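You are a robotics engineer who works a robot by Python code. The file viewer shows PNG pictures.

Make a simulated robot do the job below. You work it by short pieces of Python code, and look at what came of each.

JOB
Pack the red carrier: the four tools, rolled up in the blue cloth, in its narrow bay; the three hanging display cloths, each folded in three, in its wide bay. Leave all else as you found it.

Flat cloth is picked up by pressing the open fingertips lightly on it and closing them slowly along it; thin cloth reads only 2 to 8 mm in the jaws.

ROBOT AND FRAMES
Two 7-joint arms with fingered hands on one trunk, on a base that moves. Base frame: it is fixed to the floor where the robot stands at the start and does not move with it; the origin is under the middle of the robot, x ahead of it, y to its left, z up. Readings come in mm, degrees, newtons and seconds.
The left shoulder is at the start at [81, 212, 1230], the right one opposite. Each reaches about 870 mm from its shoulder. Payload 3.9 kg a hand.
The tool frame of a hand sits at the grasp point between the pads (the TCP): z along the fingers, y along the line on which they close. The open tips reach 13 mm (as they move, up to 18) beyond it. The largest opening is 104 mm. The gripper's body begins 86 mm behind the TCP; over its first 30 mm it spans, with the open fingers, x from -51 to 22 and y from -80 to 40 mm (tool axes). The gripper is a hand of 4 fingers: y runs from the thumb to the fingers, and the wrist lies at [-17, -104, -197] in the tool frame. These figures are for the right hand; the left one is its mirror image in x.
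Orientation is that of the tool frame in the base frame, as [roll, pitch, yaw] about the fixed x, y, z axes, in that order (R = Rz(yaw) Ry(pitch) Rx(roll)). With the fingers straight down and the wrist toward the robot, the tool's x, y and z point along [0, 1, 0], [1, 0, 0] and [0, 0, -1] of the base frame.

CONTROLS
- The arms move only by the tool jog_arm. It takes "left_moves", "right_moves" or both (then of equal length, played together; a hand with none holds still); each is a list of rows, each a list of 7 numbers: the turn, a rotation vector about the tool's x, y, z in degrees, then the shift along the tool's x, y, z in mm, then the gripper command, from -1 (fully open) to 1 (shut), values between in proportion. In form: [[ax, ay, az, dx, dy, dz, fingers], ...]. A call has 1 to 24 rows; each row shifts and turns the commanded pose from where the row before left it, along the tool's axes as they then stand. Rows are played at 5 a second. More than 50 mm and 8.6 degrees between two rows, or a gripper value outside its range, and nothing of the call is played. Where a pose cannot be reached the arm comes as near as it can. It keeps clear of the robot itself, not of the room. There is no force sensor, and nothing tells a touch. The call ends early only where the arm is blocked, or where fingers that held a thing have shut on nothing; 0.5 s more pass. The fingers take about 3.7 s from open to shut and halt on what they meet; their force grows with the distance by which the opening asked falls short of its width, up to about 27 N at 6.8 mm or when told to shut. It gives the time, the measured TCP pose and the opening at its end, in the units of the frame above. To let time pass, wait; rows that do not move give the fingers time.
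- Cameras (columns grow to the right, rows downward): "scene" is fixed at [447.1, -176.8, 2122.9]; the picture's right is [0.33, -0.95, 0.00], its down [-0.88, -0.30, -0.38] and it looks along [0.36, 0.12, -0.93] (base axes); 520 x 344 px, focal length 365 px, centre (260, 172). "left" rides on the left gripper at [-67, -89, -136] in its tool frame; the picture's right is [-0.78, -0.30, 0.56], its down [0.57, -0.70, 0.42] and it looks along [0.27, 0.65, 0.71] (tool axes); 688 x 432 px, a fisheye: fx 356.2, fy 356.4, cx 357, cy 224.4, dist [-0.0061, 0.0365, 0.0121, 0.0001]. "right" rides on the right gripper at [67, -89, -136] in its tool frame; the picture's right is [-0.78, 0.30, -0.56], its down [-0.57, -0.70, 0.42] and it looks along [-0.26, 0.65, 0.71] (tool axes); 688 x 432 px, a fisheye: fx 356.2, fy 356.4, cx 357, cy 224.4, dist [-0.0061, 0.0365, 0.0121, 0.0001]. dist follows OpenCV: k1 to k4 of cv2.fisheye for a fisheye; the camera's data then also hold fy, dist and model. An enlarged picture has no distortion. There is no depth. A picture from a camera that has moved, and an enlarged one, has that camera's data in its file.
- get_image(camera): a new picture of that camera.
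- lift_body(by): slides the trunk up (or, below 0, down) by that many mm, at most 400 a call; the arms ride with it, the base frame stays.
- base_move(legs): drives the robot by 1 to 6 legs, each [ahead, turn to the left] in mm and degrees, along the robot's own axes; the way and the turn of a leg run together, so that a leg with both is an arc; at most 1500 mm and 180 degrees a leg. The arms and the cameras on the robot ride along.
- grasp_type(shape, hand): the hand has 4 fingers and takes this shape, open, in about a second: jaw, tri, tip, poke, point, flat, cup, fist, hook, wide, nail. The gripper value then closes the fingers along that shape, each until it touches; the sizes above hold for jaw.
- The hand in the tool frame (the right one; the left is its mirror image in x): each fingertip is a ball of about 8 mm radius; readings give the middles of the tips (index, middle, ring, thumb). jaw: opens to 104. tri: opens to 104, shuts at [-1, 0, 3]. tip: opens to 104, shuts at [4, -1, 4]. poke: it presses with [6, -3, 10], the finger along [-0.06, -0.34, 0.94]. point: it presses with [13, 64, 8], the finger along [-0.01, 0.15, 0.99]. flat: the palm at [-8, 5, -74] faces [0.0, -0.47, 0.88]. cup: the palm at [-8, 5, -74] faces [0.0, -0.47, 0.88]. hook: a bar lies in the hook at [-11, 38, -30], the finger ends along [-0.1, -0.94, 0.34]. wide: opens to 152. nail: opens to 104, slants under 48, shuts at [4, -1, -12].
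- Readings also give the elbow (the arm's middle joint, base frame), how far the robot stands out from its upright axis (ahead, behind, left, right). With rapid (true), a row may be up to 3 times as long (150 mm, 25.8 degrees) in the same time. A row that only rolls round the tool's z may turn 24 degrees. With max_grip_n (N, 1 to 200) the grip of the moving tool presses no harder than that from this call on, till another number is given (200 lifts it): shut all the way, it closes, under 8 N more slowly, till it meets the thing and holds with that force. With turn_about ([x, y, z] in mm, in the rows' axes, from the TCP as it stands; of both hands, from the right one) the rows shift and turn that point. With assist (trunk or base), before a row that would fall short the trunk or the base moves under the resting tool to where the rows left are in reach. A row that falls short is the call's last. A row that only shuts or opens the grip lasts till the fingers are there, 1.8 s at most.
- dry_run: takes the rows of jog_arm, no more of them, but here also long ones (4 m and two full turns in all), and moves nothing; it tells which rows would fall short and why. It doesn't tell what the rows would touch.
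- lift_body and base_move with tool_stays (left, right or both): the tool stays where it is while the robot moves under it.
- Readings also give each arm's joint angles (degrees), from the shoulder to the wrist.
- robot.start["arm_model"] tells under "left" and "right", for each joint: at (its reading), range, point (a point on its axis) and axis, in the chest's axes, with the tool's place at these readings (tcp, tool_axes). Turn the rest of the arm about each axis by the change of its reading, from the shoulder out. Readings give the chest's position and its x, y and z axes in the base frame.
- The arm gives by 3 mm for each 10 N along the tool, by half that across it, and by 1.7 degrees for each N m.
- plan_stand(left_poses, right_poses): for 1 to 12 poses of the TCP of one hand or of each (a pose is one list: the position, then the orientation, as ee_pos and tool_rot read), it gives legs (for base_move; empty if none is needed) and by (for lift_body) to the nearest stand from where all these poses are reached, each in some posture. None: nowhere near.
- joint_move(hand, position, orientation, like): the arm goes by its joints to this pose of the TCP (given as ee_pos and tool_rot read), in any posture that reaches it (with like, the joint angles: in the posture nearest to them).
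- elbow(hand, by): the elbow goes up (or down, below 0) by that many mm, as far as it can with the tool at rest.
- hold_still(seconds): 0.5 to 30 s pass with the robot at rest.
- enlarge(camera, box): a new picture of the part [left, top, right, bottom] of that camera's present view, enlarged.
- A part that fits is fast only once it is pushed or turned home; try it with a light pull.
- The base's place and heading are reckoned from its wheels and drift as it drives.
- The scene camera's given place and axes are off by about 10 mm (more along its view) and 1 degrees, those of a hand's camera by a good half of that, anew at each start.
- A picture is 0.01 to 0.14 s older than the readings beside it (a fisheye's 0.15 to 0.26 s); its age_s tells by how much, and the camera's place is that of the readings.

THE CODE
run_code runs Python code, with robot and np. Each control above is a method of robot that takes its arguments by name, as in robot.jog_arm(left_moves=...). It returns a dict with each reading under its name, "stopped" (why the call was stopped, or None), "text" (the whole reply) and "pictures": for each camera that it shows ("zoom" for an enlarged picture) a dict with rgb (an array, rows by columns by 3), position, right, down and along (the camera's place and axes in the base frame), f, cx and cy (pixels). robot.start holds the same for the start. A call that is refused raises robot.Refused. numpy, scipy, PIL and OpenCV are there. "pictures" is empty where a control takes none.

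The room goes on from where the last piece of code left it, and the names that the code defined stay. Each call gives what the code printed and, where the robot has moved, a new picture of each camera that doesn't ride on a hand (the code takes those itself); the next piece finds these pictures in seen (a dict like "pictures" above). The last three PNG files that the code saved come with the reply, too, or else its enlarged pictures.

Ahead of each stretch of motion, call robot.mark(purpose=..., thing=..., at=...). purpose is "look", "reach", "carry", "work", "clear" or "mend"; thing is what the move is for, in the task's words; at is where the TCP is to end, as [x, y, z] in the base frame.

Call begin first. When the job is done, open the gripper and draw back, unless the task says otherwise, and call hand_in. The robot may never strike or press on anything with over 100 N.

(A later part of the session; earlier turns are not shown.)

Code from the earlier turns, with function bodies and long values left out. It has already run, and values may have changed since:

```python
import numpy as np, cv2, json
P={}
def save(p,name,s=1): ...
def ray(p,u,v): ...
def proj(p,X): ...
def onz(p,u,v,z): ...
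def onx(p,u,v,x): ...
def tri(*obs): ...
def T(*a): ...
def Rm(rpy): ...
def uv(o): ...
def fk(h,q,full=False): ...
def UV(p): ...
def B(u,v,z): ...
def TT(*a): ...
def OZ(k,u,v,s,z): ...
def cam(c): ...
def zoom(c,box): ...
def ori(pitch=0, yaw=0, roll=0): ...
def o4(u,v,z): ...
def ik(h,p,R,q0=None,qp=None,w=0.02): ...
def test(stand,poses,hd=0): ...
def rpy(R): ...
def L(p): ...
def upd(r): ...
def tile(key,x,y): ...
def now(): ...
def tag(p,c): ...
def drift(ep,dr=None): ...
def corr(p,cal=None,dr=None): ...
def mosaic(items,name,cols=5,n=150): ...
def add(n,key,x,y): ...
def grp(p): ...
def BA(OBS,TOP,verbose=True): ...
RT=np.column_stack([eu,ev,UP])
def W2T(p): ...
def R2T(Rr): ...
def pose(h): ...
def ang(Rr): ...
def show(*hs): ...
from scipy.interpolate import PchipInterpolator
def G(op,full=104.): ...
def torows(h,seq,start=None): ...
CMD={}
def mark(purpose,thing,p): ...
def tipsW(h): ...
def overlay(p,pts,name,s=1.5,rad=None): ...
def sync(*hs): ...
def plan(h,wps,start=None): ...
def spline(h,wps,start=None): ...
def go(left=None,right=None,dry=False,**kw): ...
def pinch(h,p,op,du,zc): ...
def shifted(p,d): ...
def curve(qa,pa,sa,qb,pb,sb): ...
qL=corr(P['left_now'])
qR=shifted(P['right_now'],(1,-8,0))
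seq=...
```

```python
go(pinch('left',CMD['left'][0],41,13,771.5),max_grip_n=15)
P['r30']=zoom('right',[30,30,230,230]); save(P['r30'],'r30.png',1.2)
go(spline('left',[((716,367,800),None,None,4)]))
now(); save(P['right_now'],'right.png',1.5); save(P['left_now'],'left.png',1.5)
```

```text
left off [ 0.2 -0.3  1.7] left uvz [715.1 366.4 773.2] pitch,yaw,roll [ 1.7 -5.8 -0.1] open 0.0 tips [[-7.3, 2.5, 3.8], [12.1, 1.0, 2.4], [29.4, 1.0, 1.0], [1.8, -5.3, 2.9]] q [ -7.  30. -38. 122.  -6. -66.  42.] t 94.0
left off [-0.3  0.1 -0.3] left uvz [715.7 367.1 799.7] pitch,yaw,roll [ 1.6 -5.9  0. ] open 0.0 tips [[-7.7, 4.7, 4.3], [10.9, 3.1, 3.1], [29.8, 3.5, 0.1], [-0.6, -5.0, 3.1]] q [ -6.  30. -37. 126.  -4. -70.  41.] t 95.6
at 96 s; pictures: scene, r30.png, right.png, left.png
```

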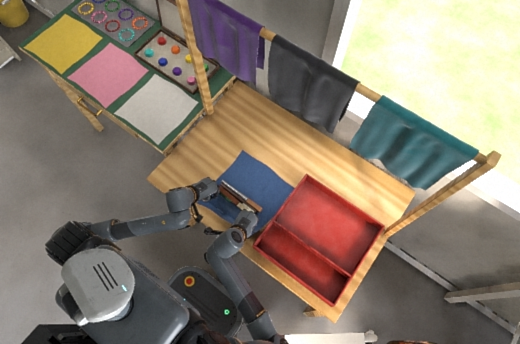

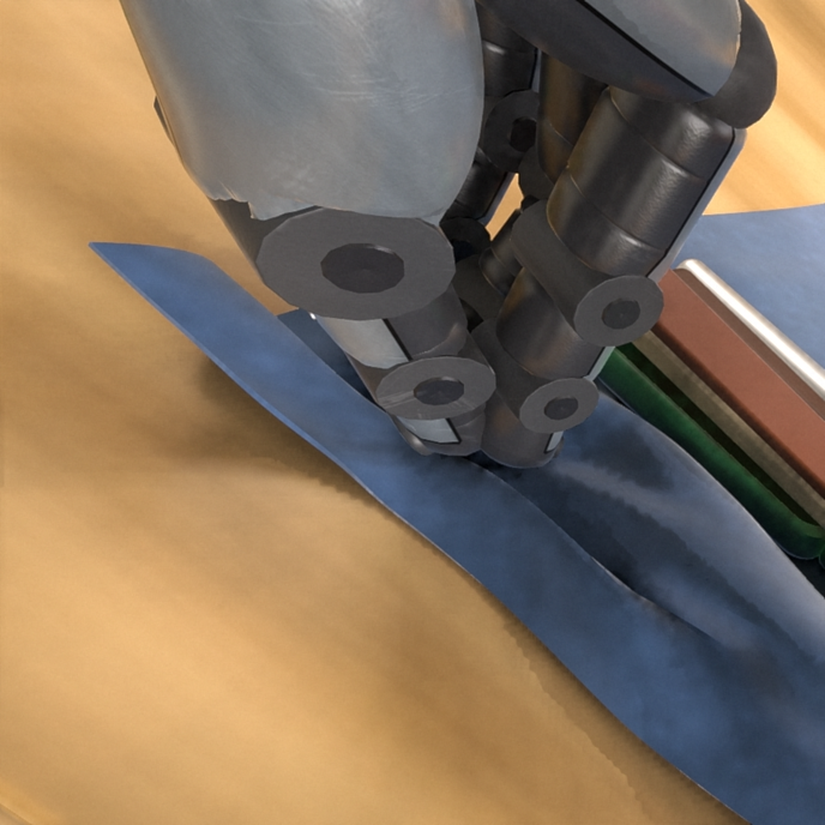

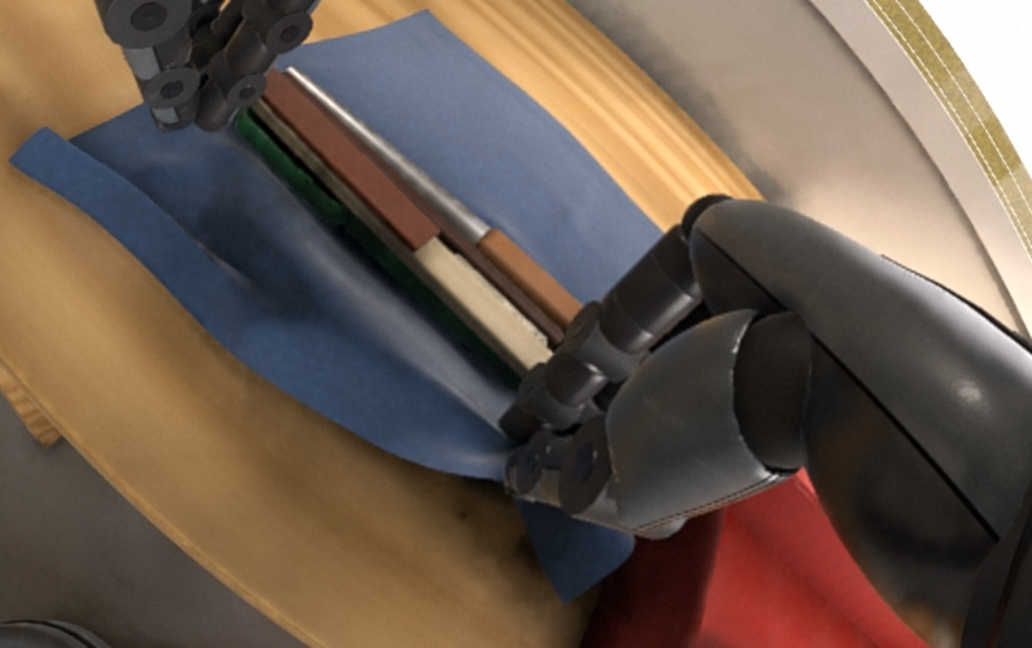

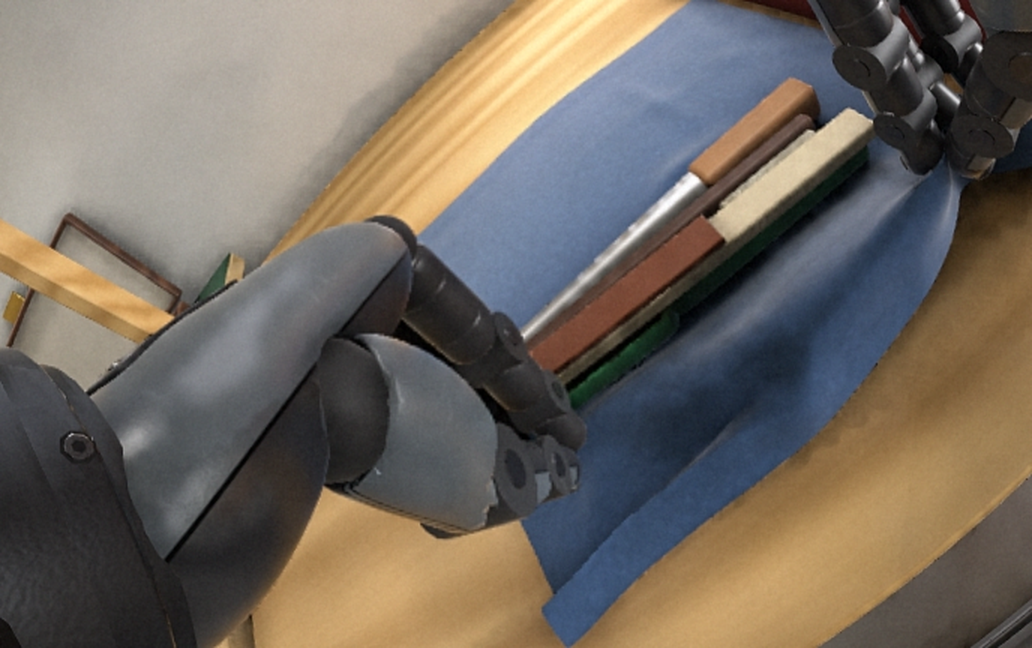

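```python
P['l31']=zoom('left',[330,200,600,432]); save(P['l31'],'l31.png',1.5)
P['r31']=zoom('right',[0,60,240,300]); save(P['r31'],'r31.png',1.5)
qL=corr(P['left_now']); qR=shifted(P['right_now'],(1,-8,0))
for a,b in [((570,647),(10,159)),((542,609),(46,127)),((556,592),(70,139))]:
    x,e=tri((qL,*((np.array(a)+.5)/1.5-.5)),(qR,*((np.array(b)+.5)/1.5-.5))); print(UV(x).round(1),e)
print([OZ('left_now',u,v,1.5,761) for u,v in [(570,647),(640,580),(700,525),(800,450),(880,360),(940,270)]])
```

```text
[661.7 403.6 768.4] [1.3, 1.3]
[678.1 405.3 773.2] [1.2, 1.2]
[683.7 399.9 767.8] [2.1, 2.1]
[array([662.3, 407.9, 761. ]), array([670.5, 371.7, 761. ]), array([674.9, 343.4, 761. ]), array([674.4, 301.1, 761. ]), array([679.9, 260. , 761. ]), array([688.7, 219.3, 761. ])]
at 96 s; pictures: l31.png, r31.png
```

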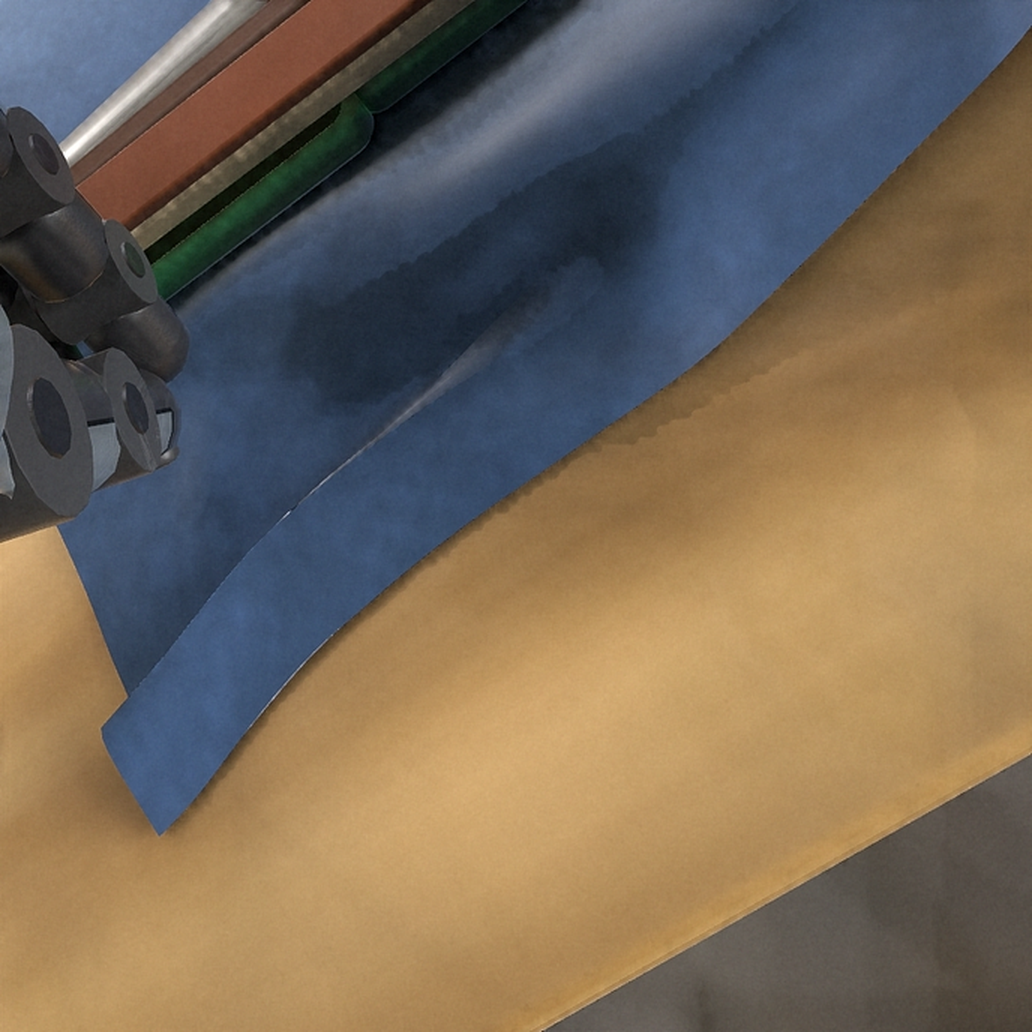

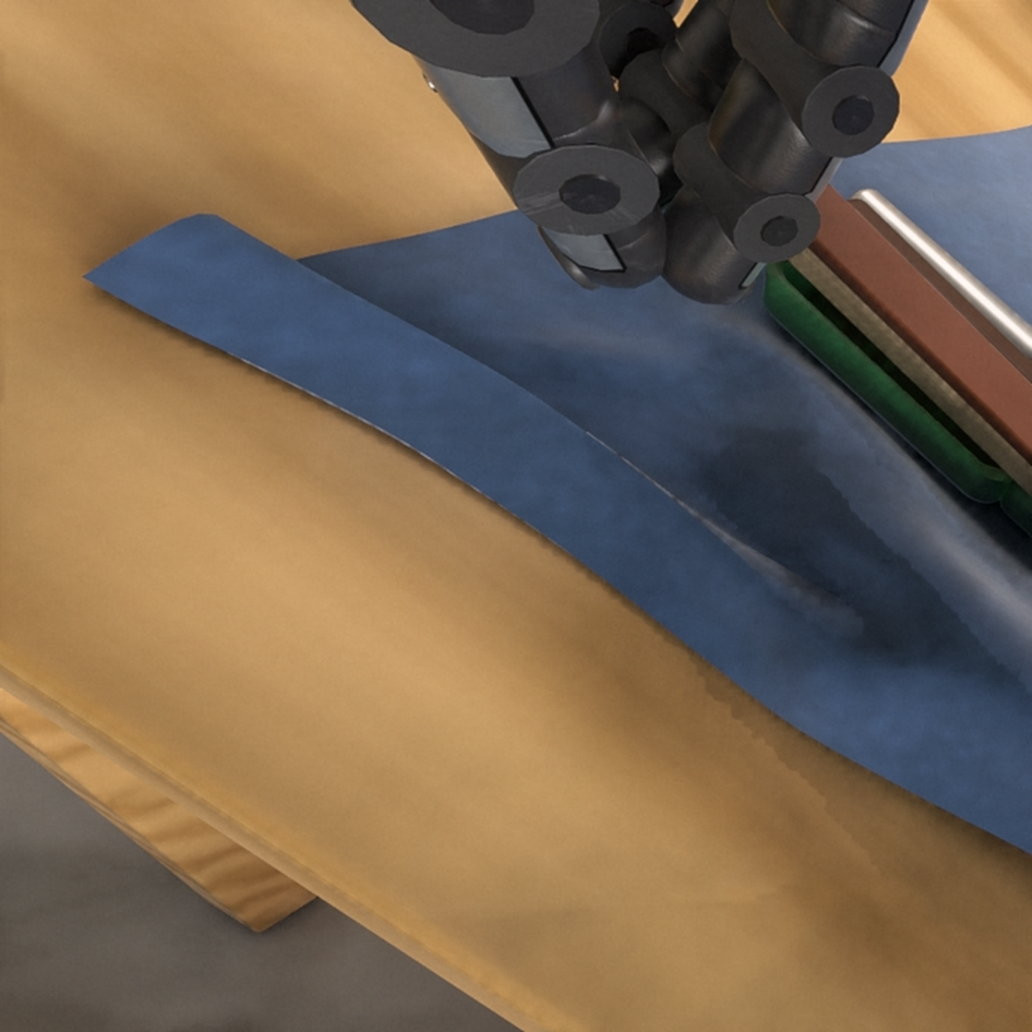

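```python
seq=spline('left',[((701,368,790),ori(0.9,-6),G(35),3),(None,None,None,3),((701,368,778),None,None,1),((701,368,769.5),None,None,2)])
go(seq)
P['r32']=zoom('right',[0,30,220,250]); save(P['r32'],'r32.png',1.2)
seq=pinch('left',CMD['left'][0],35,6,769.8)
go(seq[:4],max_grip_n=27)
P['r33']=zoom('right',[0,30,220,250]); save(P['r33'],'r33.png',1.2)
```

```text
left off [-0.1 -0.2  3.4] left uvz [700.9 367.8 772.9] pitch,yaw,roll [ 1.  -5.8 -0.1] open 34.4 tips [[-9.1, 24.5, 3.5], [10.5, 25.2, 4.0], [31.2, 24.8, 0.9], [1.2, -26.1, 3.5]] q [-10.  30. -38. 124.  -7. -66.  42.] t 97.9
left off [-0.7 -0.1  0.9] left uvz [703.7 367.5 770.7] pitch,yaw,roll [ 0.8 -5.9  0. ] open 13.3 tips [[-8.3, 11.7, 2.2], [10.8, 12.4, 1.4], [30.3, 12.1, 0.9], [-0.6, -3.2, -1.2]] q [ -9.  30. -38. 123.  -7. -66.  42.] t 100.0
at 100 s; pictures: scene, r32.png, r33.png
```

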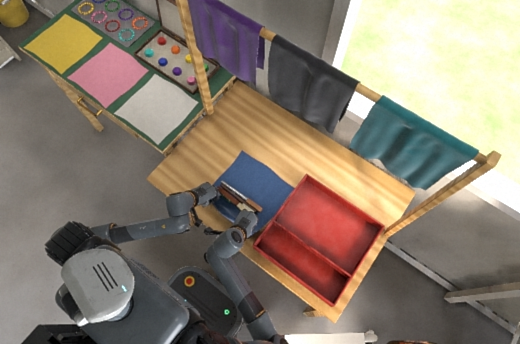

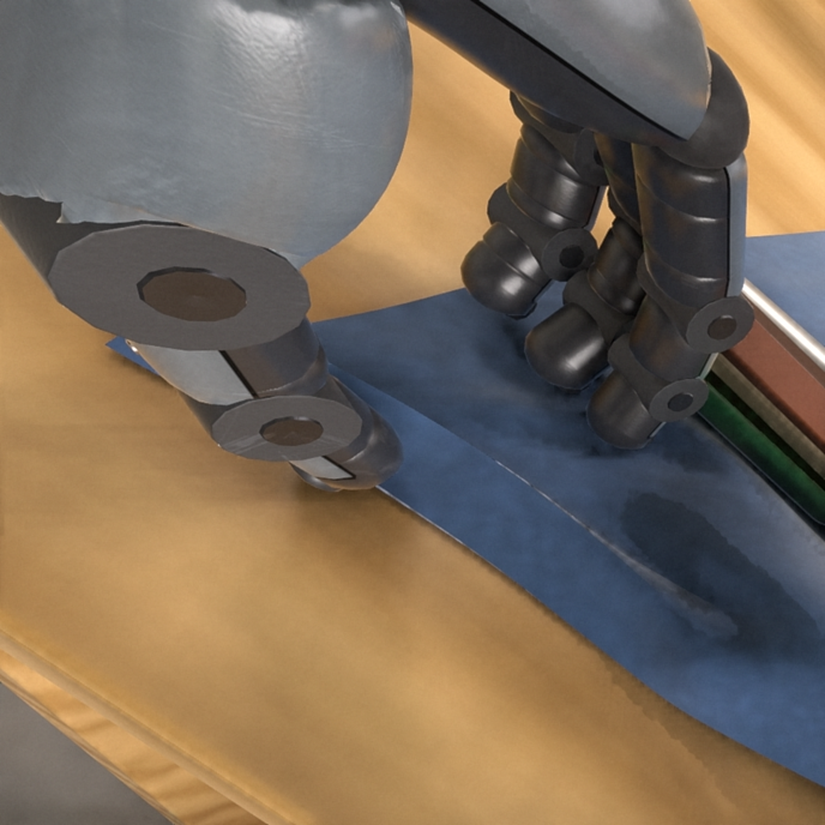

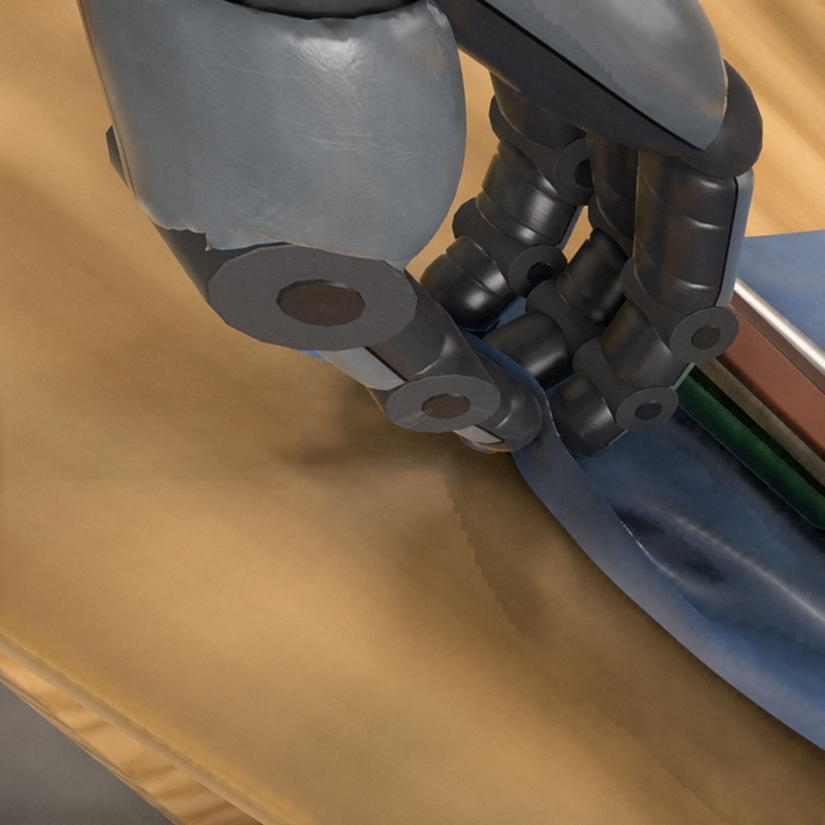

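```python
go(plan('left',[((705,367.5,770.5),None,1.0,1),(None,None,None,3)]))
mark('work','the blue cloth, near flap over the tools',(790,368,800))
go(spline('left',[((712,368,801),None,None,4)]))
now(); save(P['right_now'],'right.png',1.5); save(P['left_now'],'left.png',1.5)
P['r34']=zoom('right',[0,0,240,240]); save(P['r34'],'r34.png',1.2)
```

```text
left off [-0.8 -0.1  1.6] left uvz [704.2 367.4 772.1] pitch,yaw,roll [ 0.9 -5.9 -0.1] open 3.3 tips [[-7.0, 10.9, 3.2], [10.7, 8.0, 3.3], [29.8, 5.0, 0.9], [-0.3, -4.0, 0.2]] q [ -9.  30. -38. 123.  -7. -67.  42.] t 102.0
left off [-0.5 -0.2  0.6] left uvz [711.5 367.8 801.6] pitch,yaw,roll [ 0.7 -5.9  0. ] open 2.2 tips [[-7.5, 9.9, 3.9], [10.7, 8.0, 3.3], [30.1, 5.1, 0.9], [-0.1, -3.3, 0.3]] q [ -7.  30. -37. 126.  -4. -72.  40.] t 103.3
at 103 s; pictures: scene, right.png, left.png, r34.png
```

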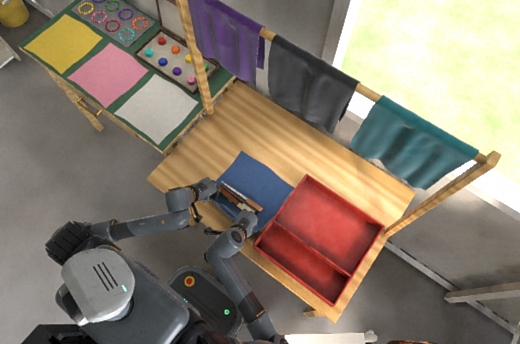

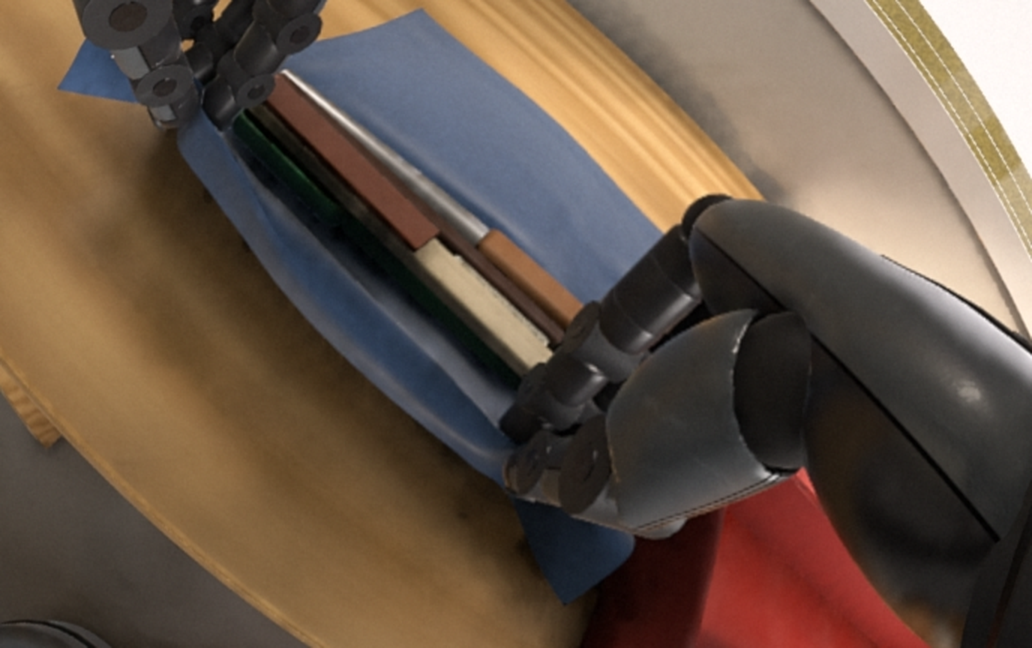

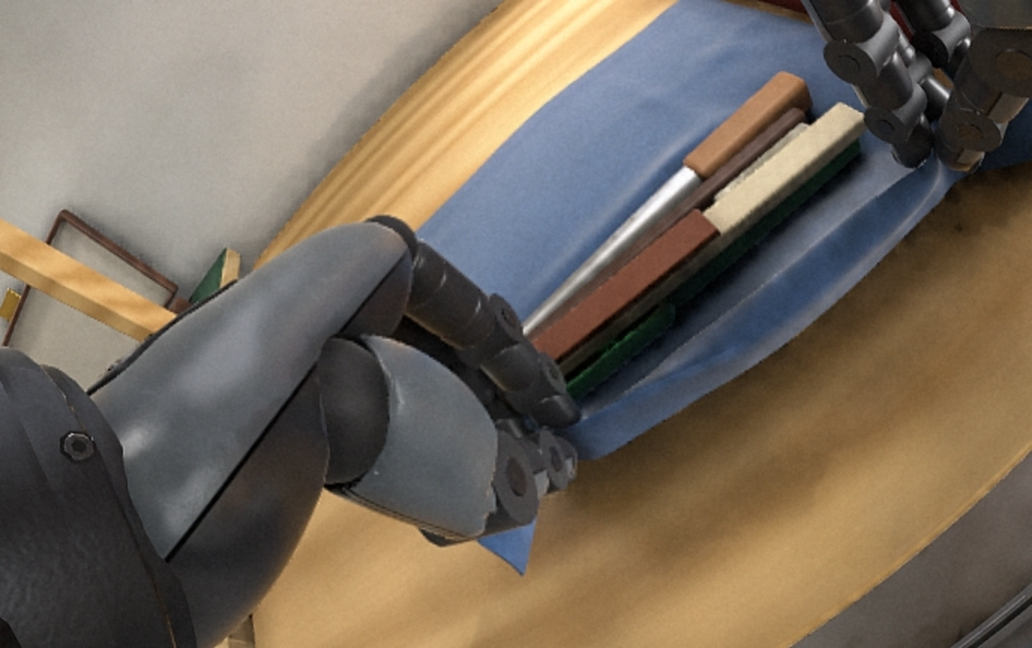

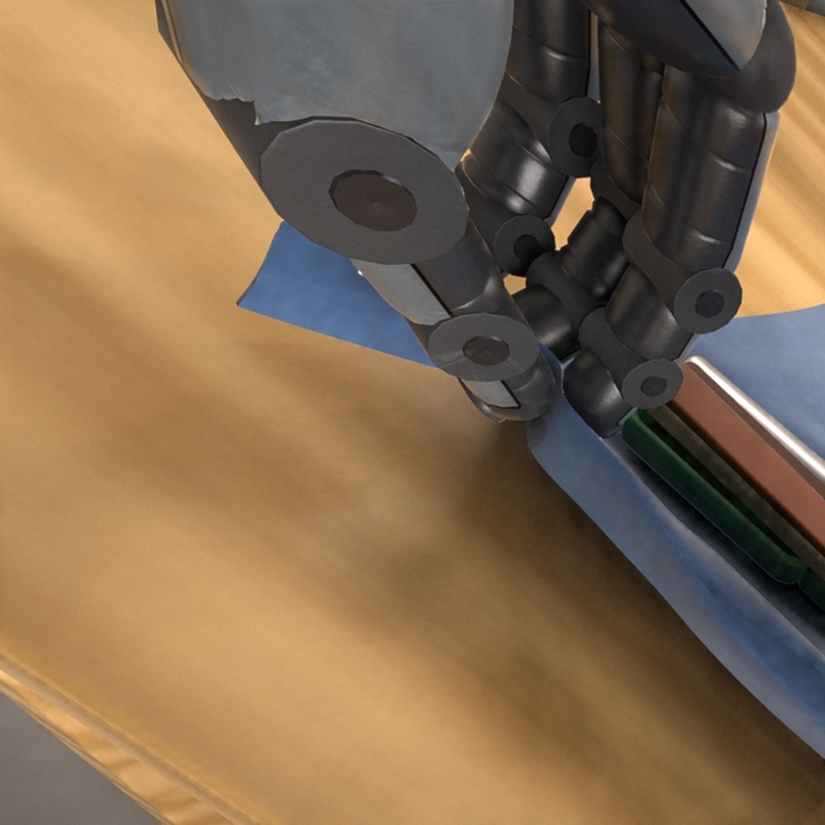

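```python
def arc(h,v,pts,R=None): return spline(h,[((u,v,z),R,None,n) for u,z,n in pts])
go(arc('left',368,[(730,812,2),(752,815,2),(774,807,2),(790,797,2)]),arc('right',205,[(726,813,2),(749,817,2),(772,809,2),(790,798,2)]))
now(); save(P['right_now'],'right.png',1.5); save(P['left_now'],'left.png',1.5)
P['s6']=zoom('scene',[190,145,300,250]); save(P['s6'],'s6.png',2)
```

```text
left off [ 0.4 -0.2 -0.5] left uvz [790.4 367.8 796.5] pitch,yaw,roll [ 0.7 -6.   0. ] open 2.2 tips [[-7.5, 9.9, 3.9], [10.7, 8.0, 3.3], [30.1, 5.1, 0.9], [-0.1, -3.3, 0.3]] q [  6.  27. -35. 113.   4. -70.  38.] t 105.4
right off [ 1.1 -0.7  0.2] right uvz [791.1 204.3 798.2] pitch,yaw,roll [1.9 8.3 0. ] open 0.0 tips [[6.8, 4.0, 4.6], [-11.1, 3.8, 4.9], [-28.3, 1.4, 1.1], [-1.1, -8.5, 3.4]] q [ 24.  30. -57. 108.   3. -72.  61.] t 105.4
at 105 s; pictures: scene, right.png, left.png, s6.png
```

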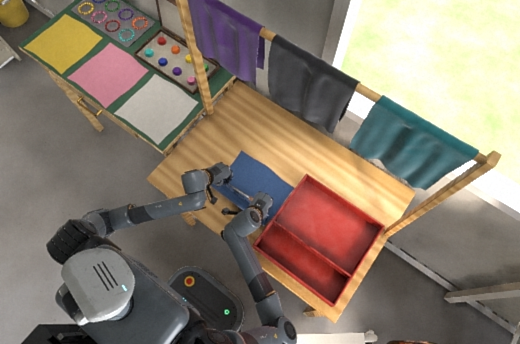

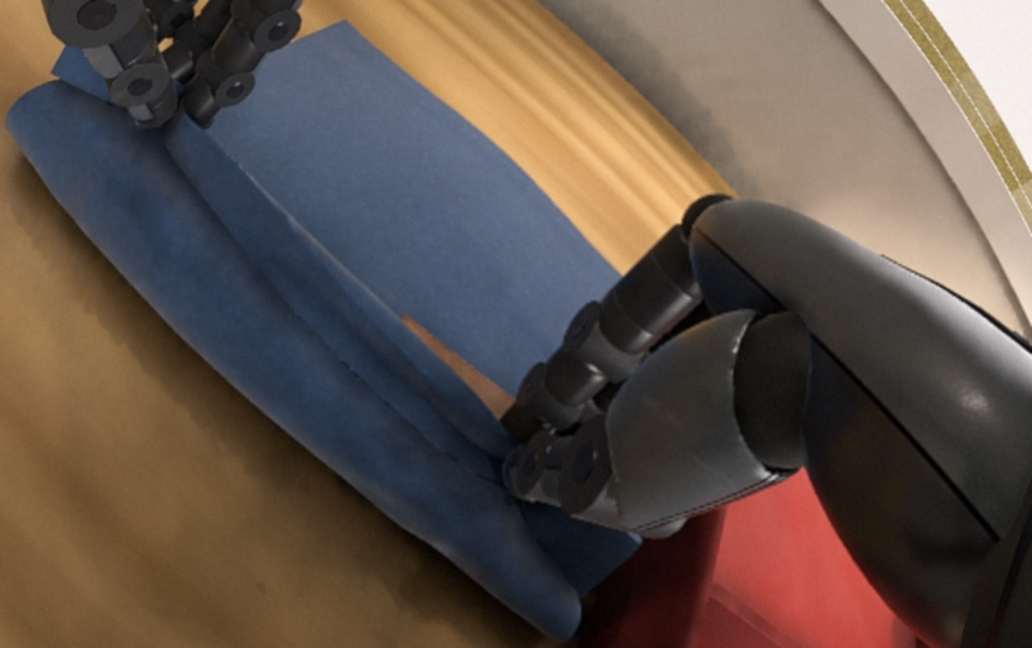

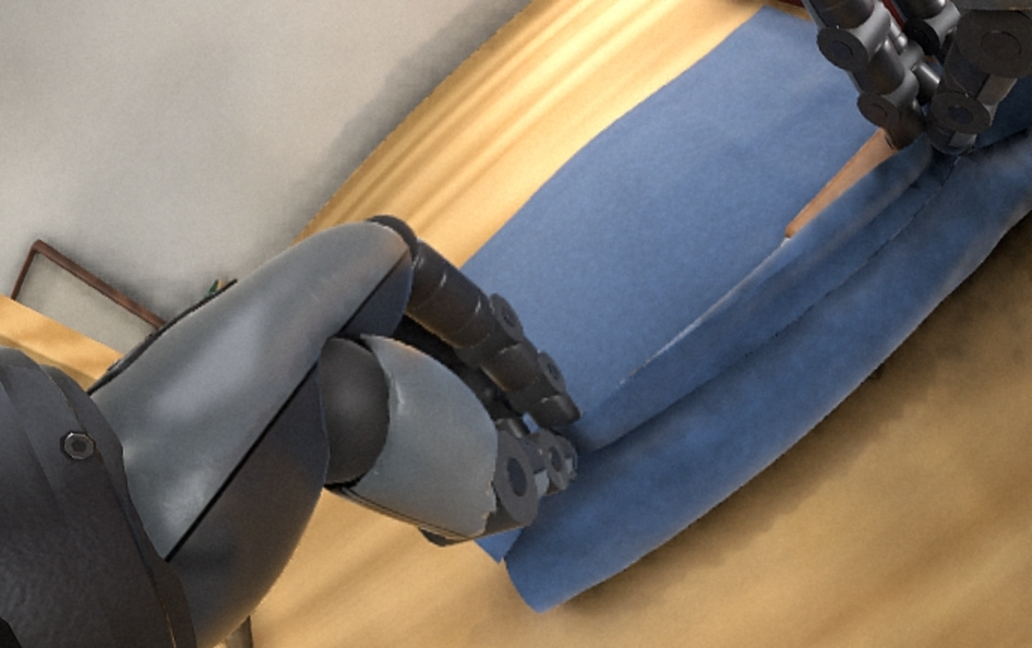

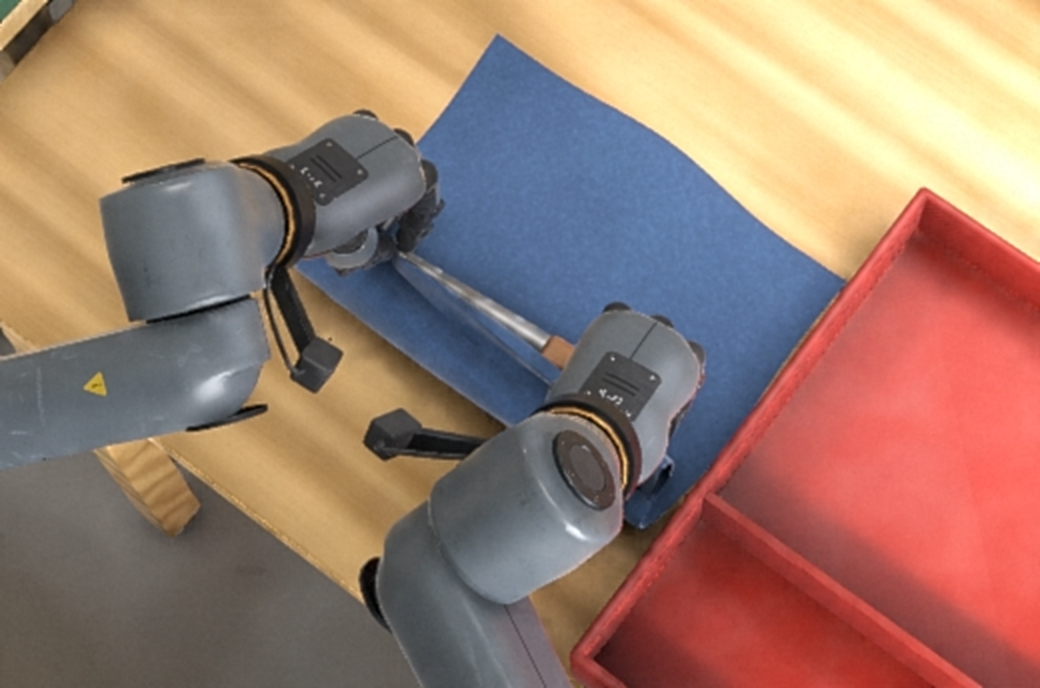

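```python
go(arc('left',368,[(804,796,2),(814,792,2)]),arc('right',205,[(804,797,2),(814,795,2)]))
now(); save(P['right_now'],'right.png',1.5); save(P['left_now'],'left.png',1.5)
P['s6']=zoom('scene',[190,145,300,250]); save(P['s6'],'s6.png',2)
```

```text
left off [ 0.  -0.1 -0.5] left uvz [814.  367.9 791.5] pitch,yaw,roll [ 0.7 -6.   0.1] open 2.2 tips [[-7.5, 9.9, 3.9], [10.7, 8.0, 3.3], [30.1, 5.1, 0.9], [-0.1, -3.3, 0.3]] q [ 10.  26. -34. 108.   5. -69.  38.] t 106.7
right off [ 0.6 -0.1  0. ] right uvz [814.6 204.9 795. ] pitch,yaw,roll [1.9 8.3 0. ] open 0.0 tips [[6.8, 4.0, 4.6], [-11.1, 3.8, 4.9], [-28.3, 1.4, 1.1], [-1.1, -8.5, 3.4]] q [ 26.  29. -56. 103.   5. -70.  59.] t 106.7
at 107 s; pictures: scene, right.png, left.png, s6.png
```

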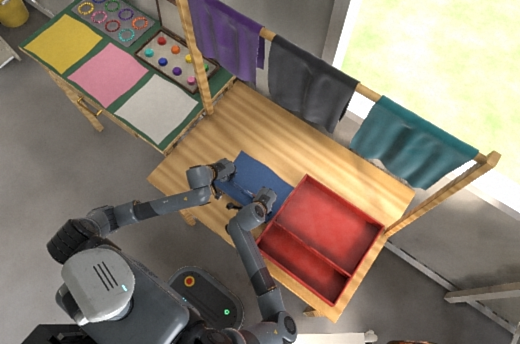

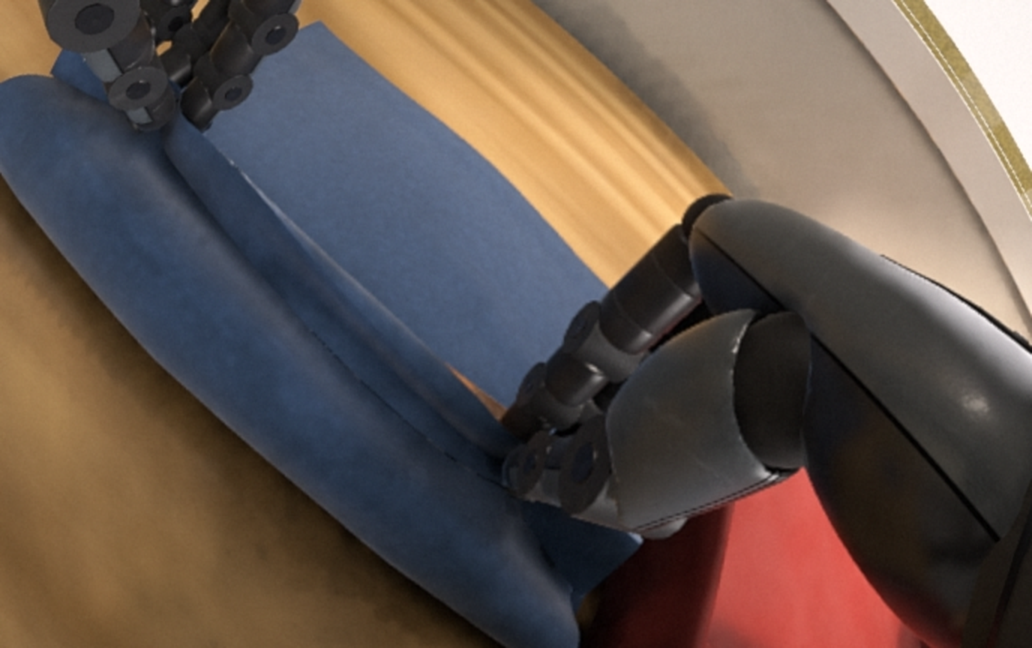

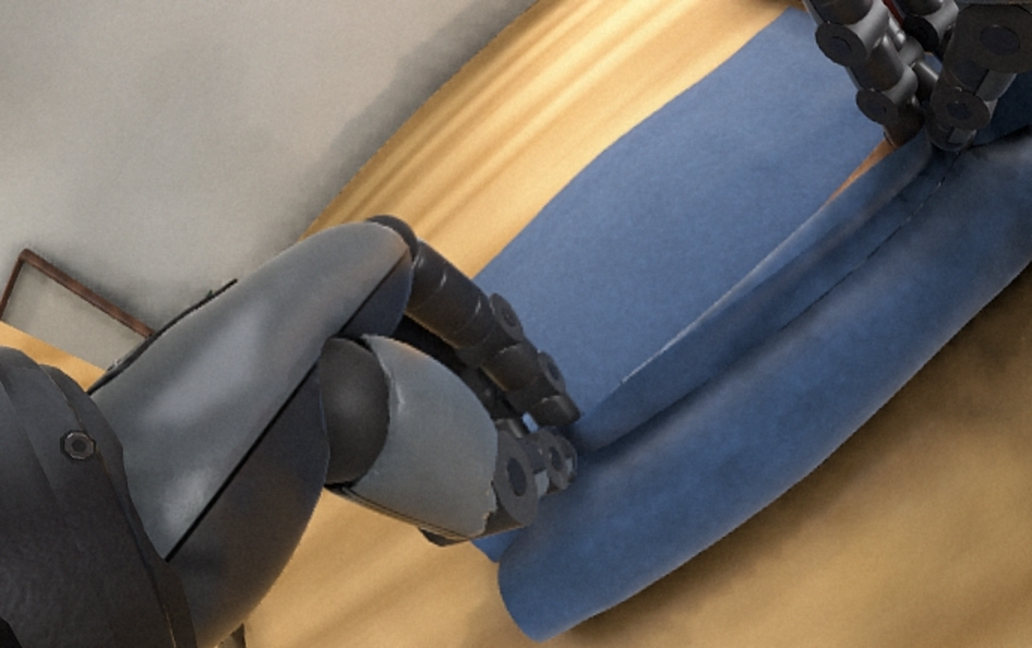

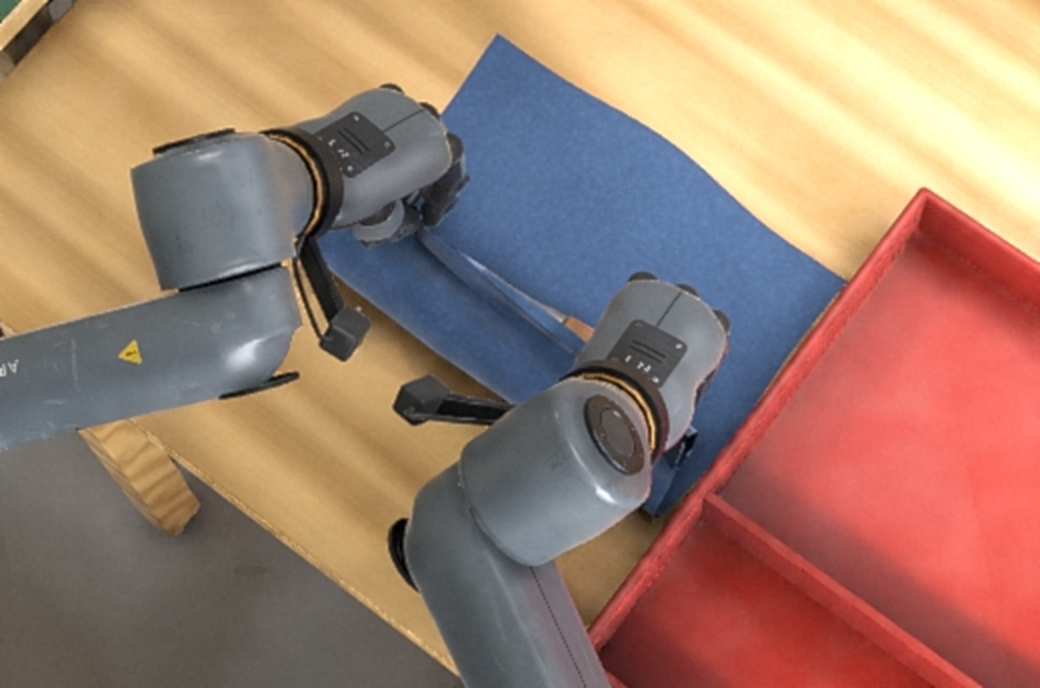

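```python
mark('clear','the blue cloth',(808,368,795))
go(plan('left',[((810,368,793),None,G(34),3),(None,None,None,4)]),plan('right',[((810,205,795),None,G(34),3),(None,None,None,4)]))
now(); save(P['right_now'],'right.png',1.5); save(P['left_now'],'left.png',1.5)
P['s6']=zoom('scene',[190,145,300,250]); save(P['s6'],'s6.png',2)
```

```text
left off [-0.3  0.1 -0.7] left uvz [809.7 368.1 792.3] pitch,yaw,roll [ 0.7 -6.   0.1] open 35.5 tips [[-9.0, 25.1, 3.8], [11.0, 24.9, 3.7], [32.3, 25.6, 0.6], [0.2, -25.3, 2.7]] q [  9.  26. -34. 109.   5. -69.  38.] t 108.1
right off [ 0.5 -0.2  0. ] right uvz [810.5 204.8 795. ] pitch,yaw,roll [1.9 8.3 0. ] open 34.0 tips [[9.3, 25.2, 3.3], [-10.5, 25.3, 3.9], [-31.6, 25.5, -0.1], [0.0, -26.7, 3.0]] q [ 26.  29. -56. 104.   4. -71.  60.] t 108.1
at 108 s; pictures: scene, right.png, left.png, s6.png
```

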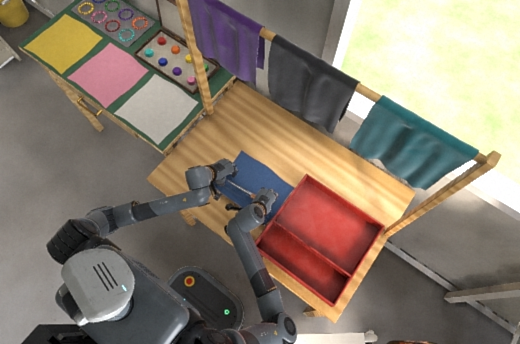

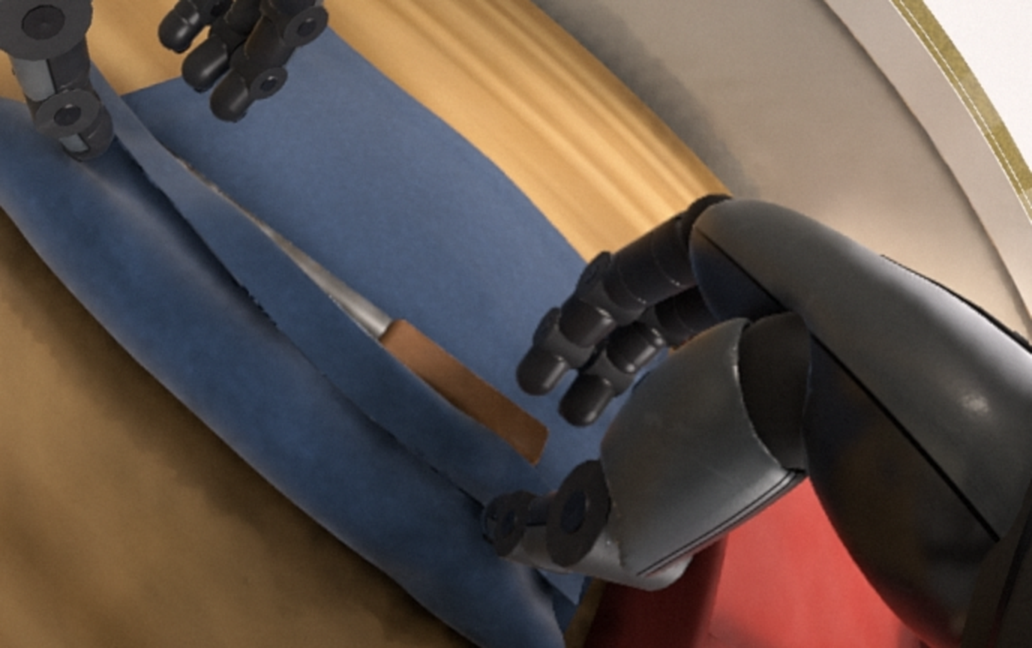

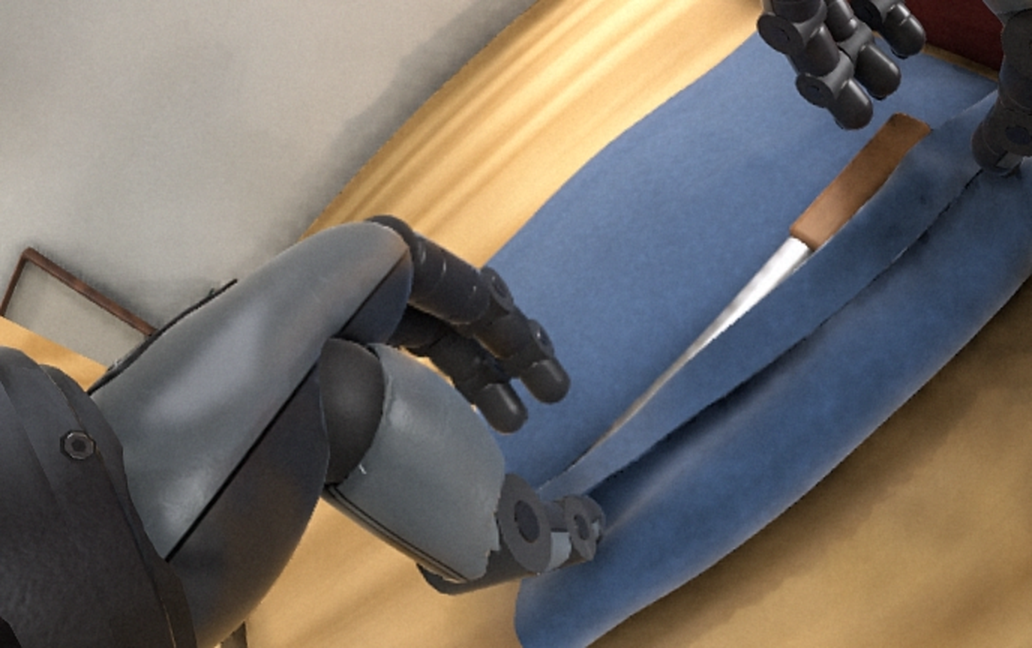

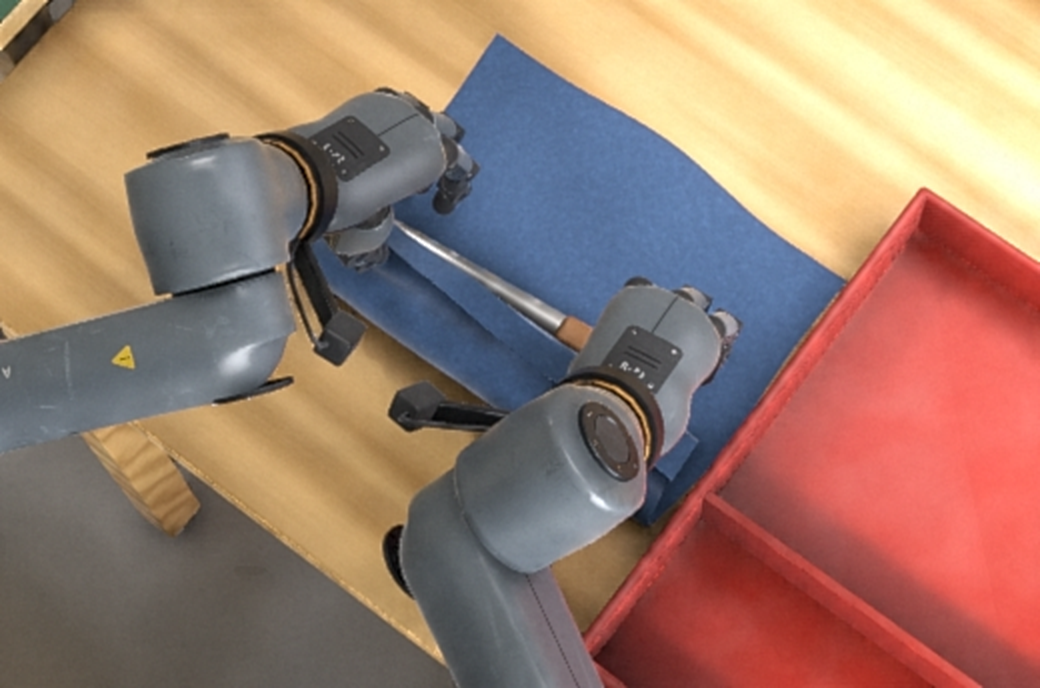

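```python
P['l35']=zoom('left',[330,40,688,432]); save(P['l35'],'l35.png',1.5)
P['r35']=zoom('right',[0,30,260,290]); save(P['r35'],'r35.png',1.5)
P['l36']=zoom('left',[540,40,688,200]); save(P['l36'],'l36.png',1.3)
print('mandrel',TT(('s6',561,327,2),('left_now',797,240,1.5)),OZ('left_now',797,240,1.5,772),OZ('left_now',893,113,1.5,779),OZ('s6',398,224,2,767))
print('fold',[OZ('left_now',u,v,1.5,772) for u,v in [(600,640),(750,540),(900,405),(1020,290)]])
print('cuff edge',[OZ('left_now',u,v,1.5,786) for u,v in [(600,485),(740,388),(850,300),(960,200)]])
print('crest',[OZ('left_now',u,v,1.5,788) for u,v in [(570,470),(700,355),(830,240),(930,135)]])
```

```text
mandrel (array([811.3, 261.4, 787.9]), [1.4, 1.4]) [820.4 255.2 772. ] [828.4 190.3 779. ] [810.8 386.  767. ]
fold [array([748.7, 388.9, 772. ]), array([749.5, 331.5, 772. ]), array([752.3, 272.1, 772. ]), array([751.3, 218.2, 772. ])]
cuff edge [array([788.4, 359.1, 786. ]), array([784.8, 306.6, 786. ]), array([782.6, 263.8, 786. ]), array([780.9, 213.2, 786. ])]
crest [array([798.3, 365. , 788. ]), array([801.5, 309.7, 788. ]), array([801.6, 253.6, 788. ]), array([804.5, 198.3, 788. ])]
at 108 s; pictures: l35.png, r35.png, l36.png
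```

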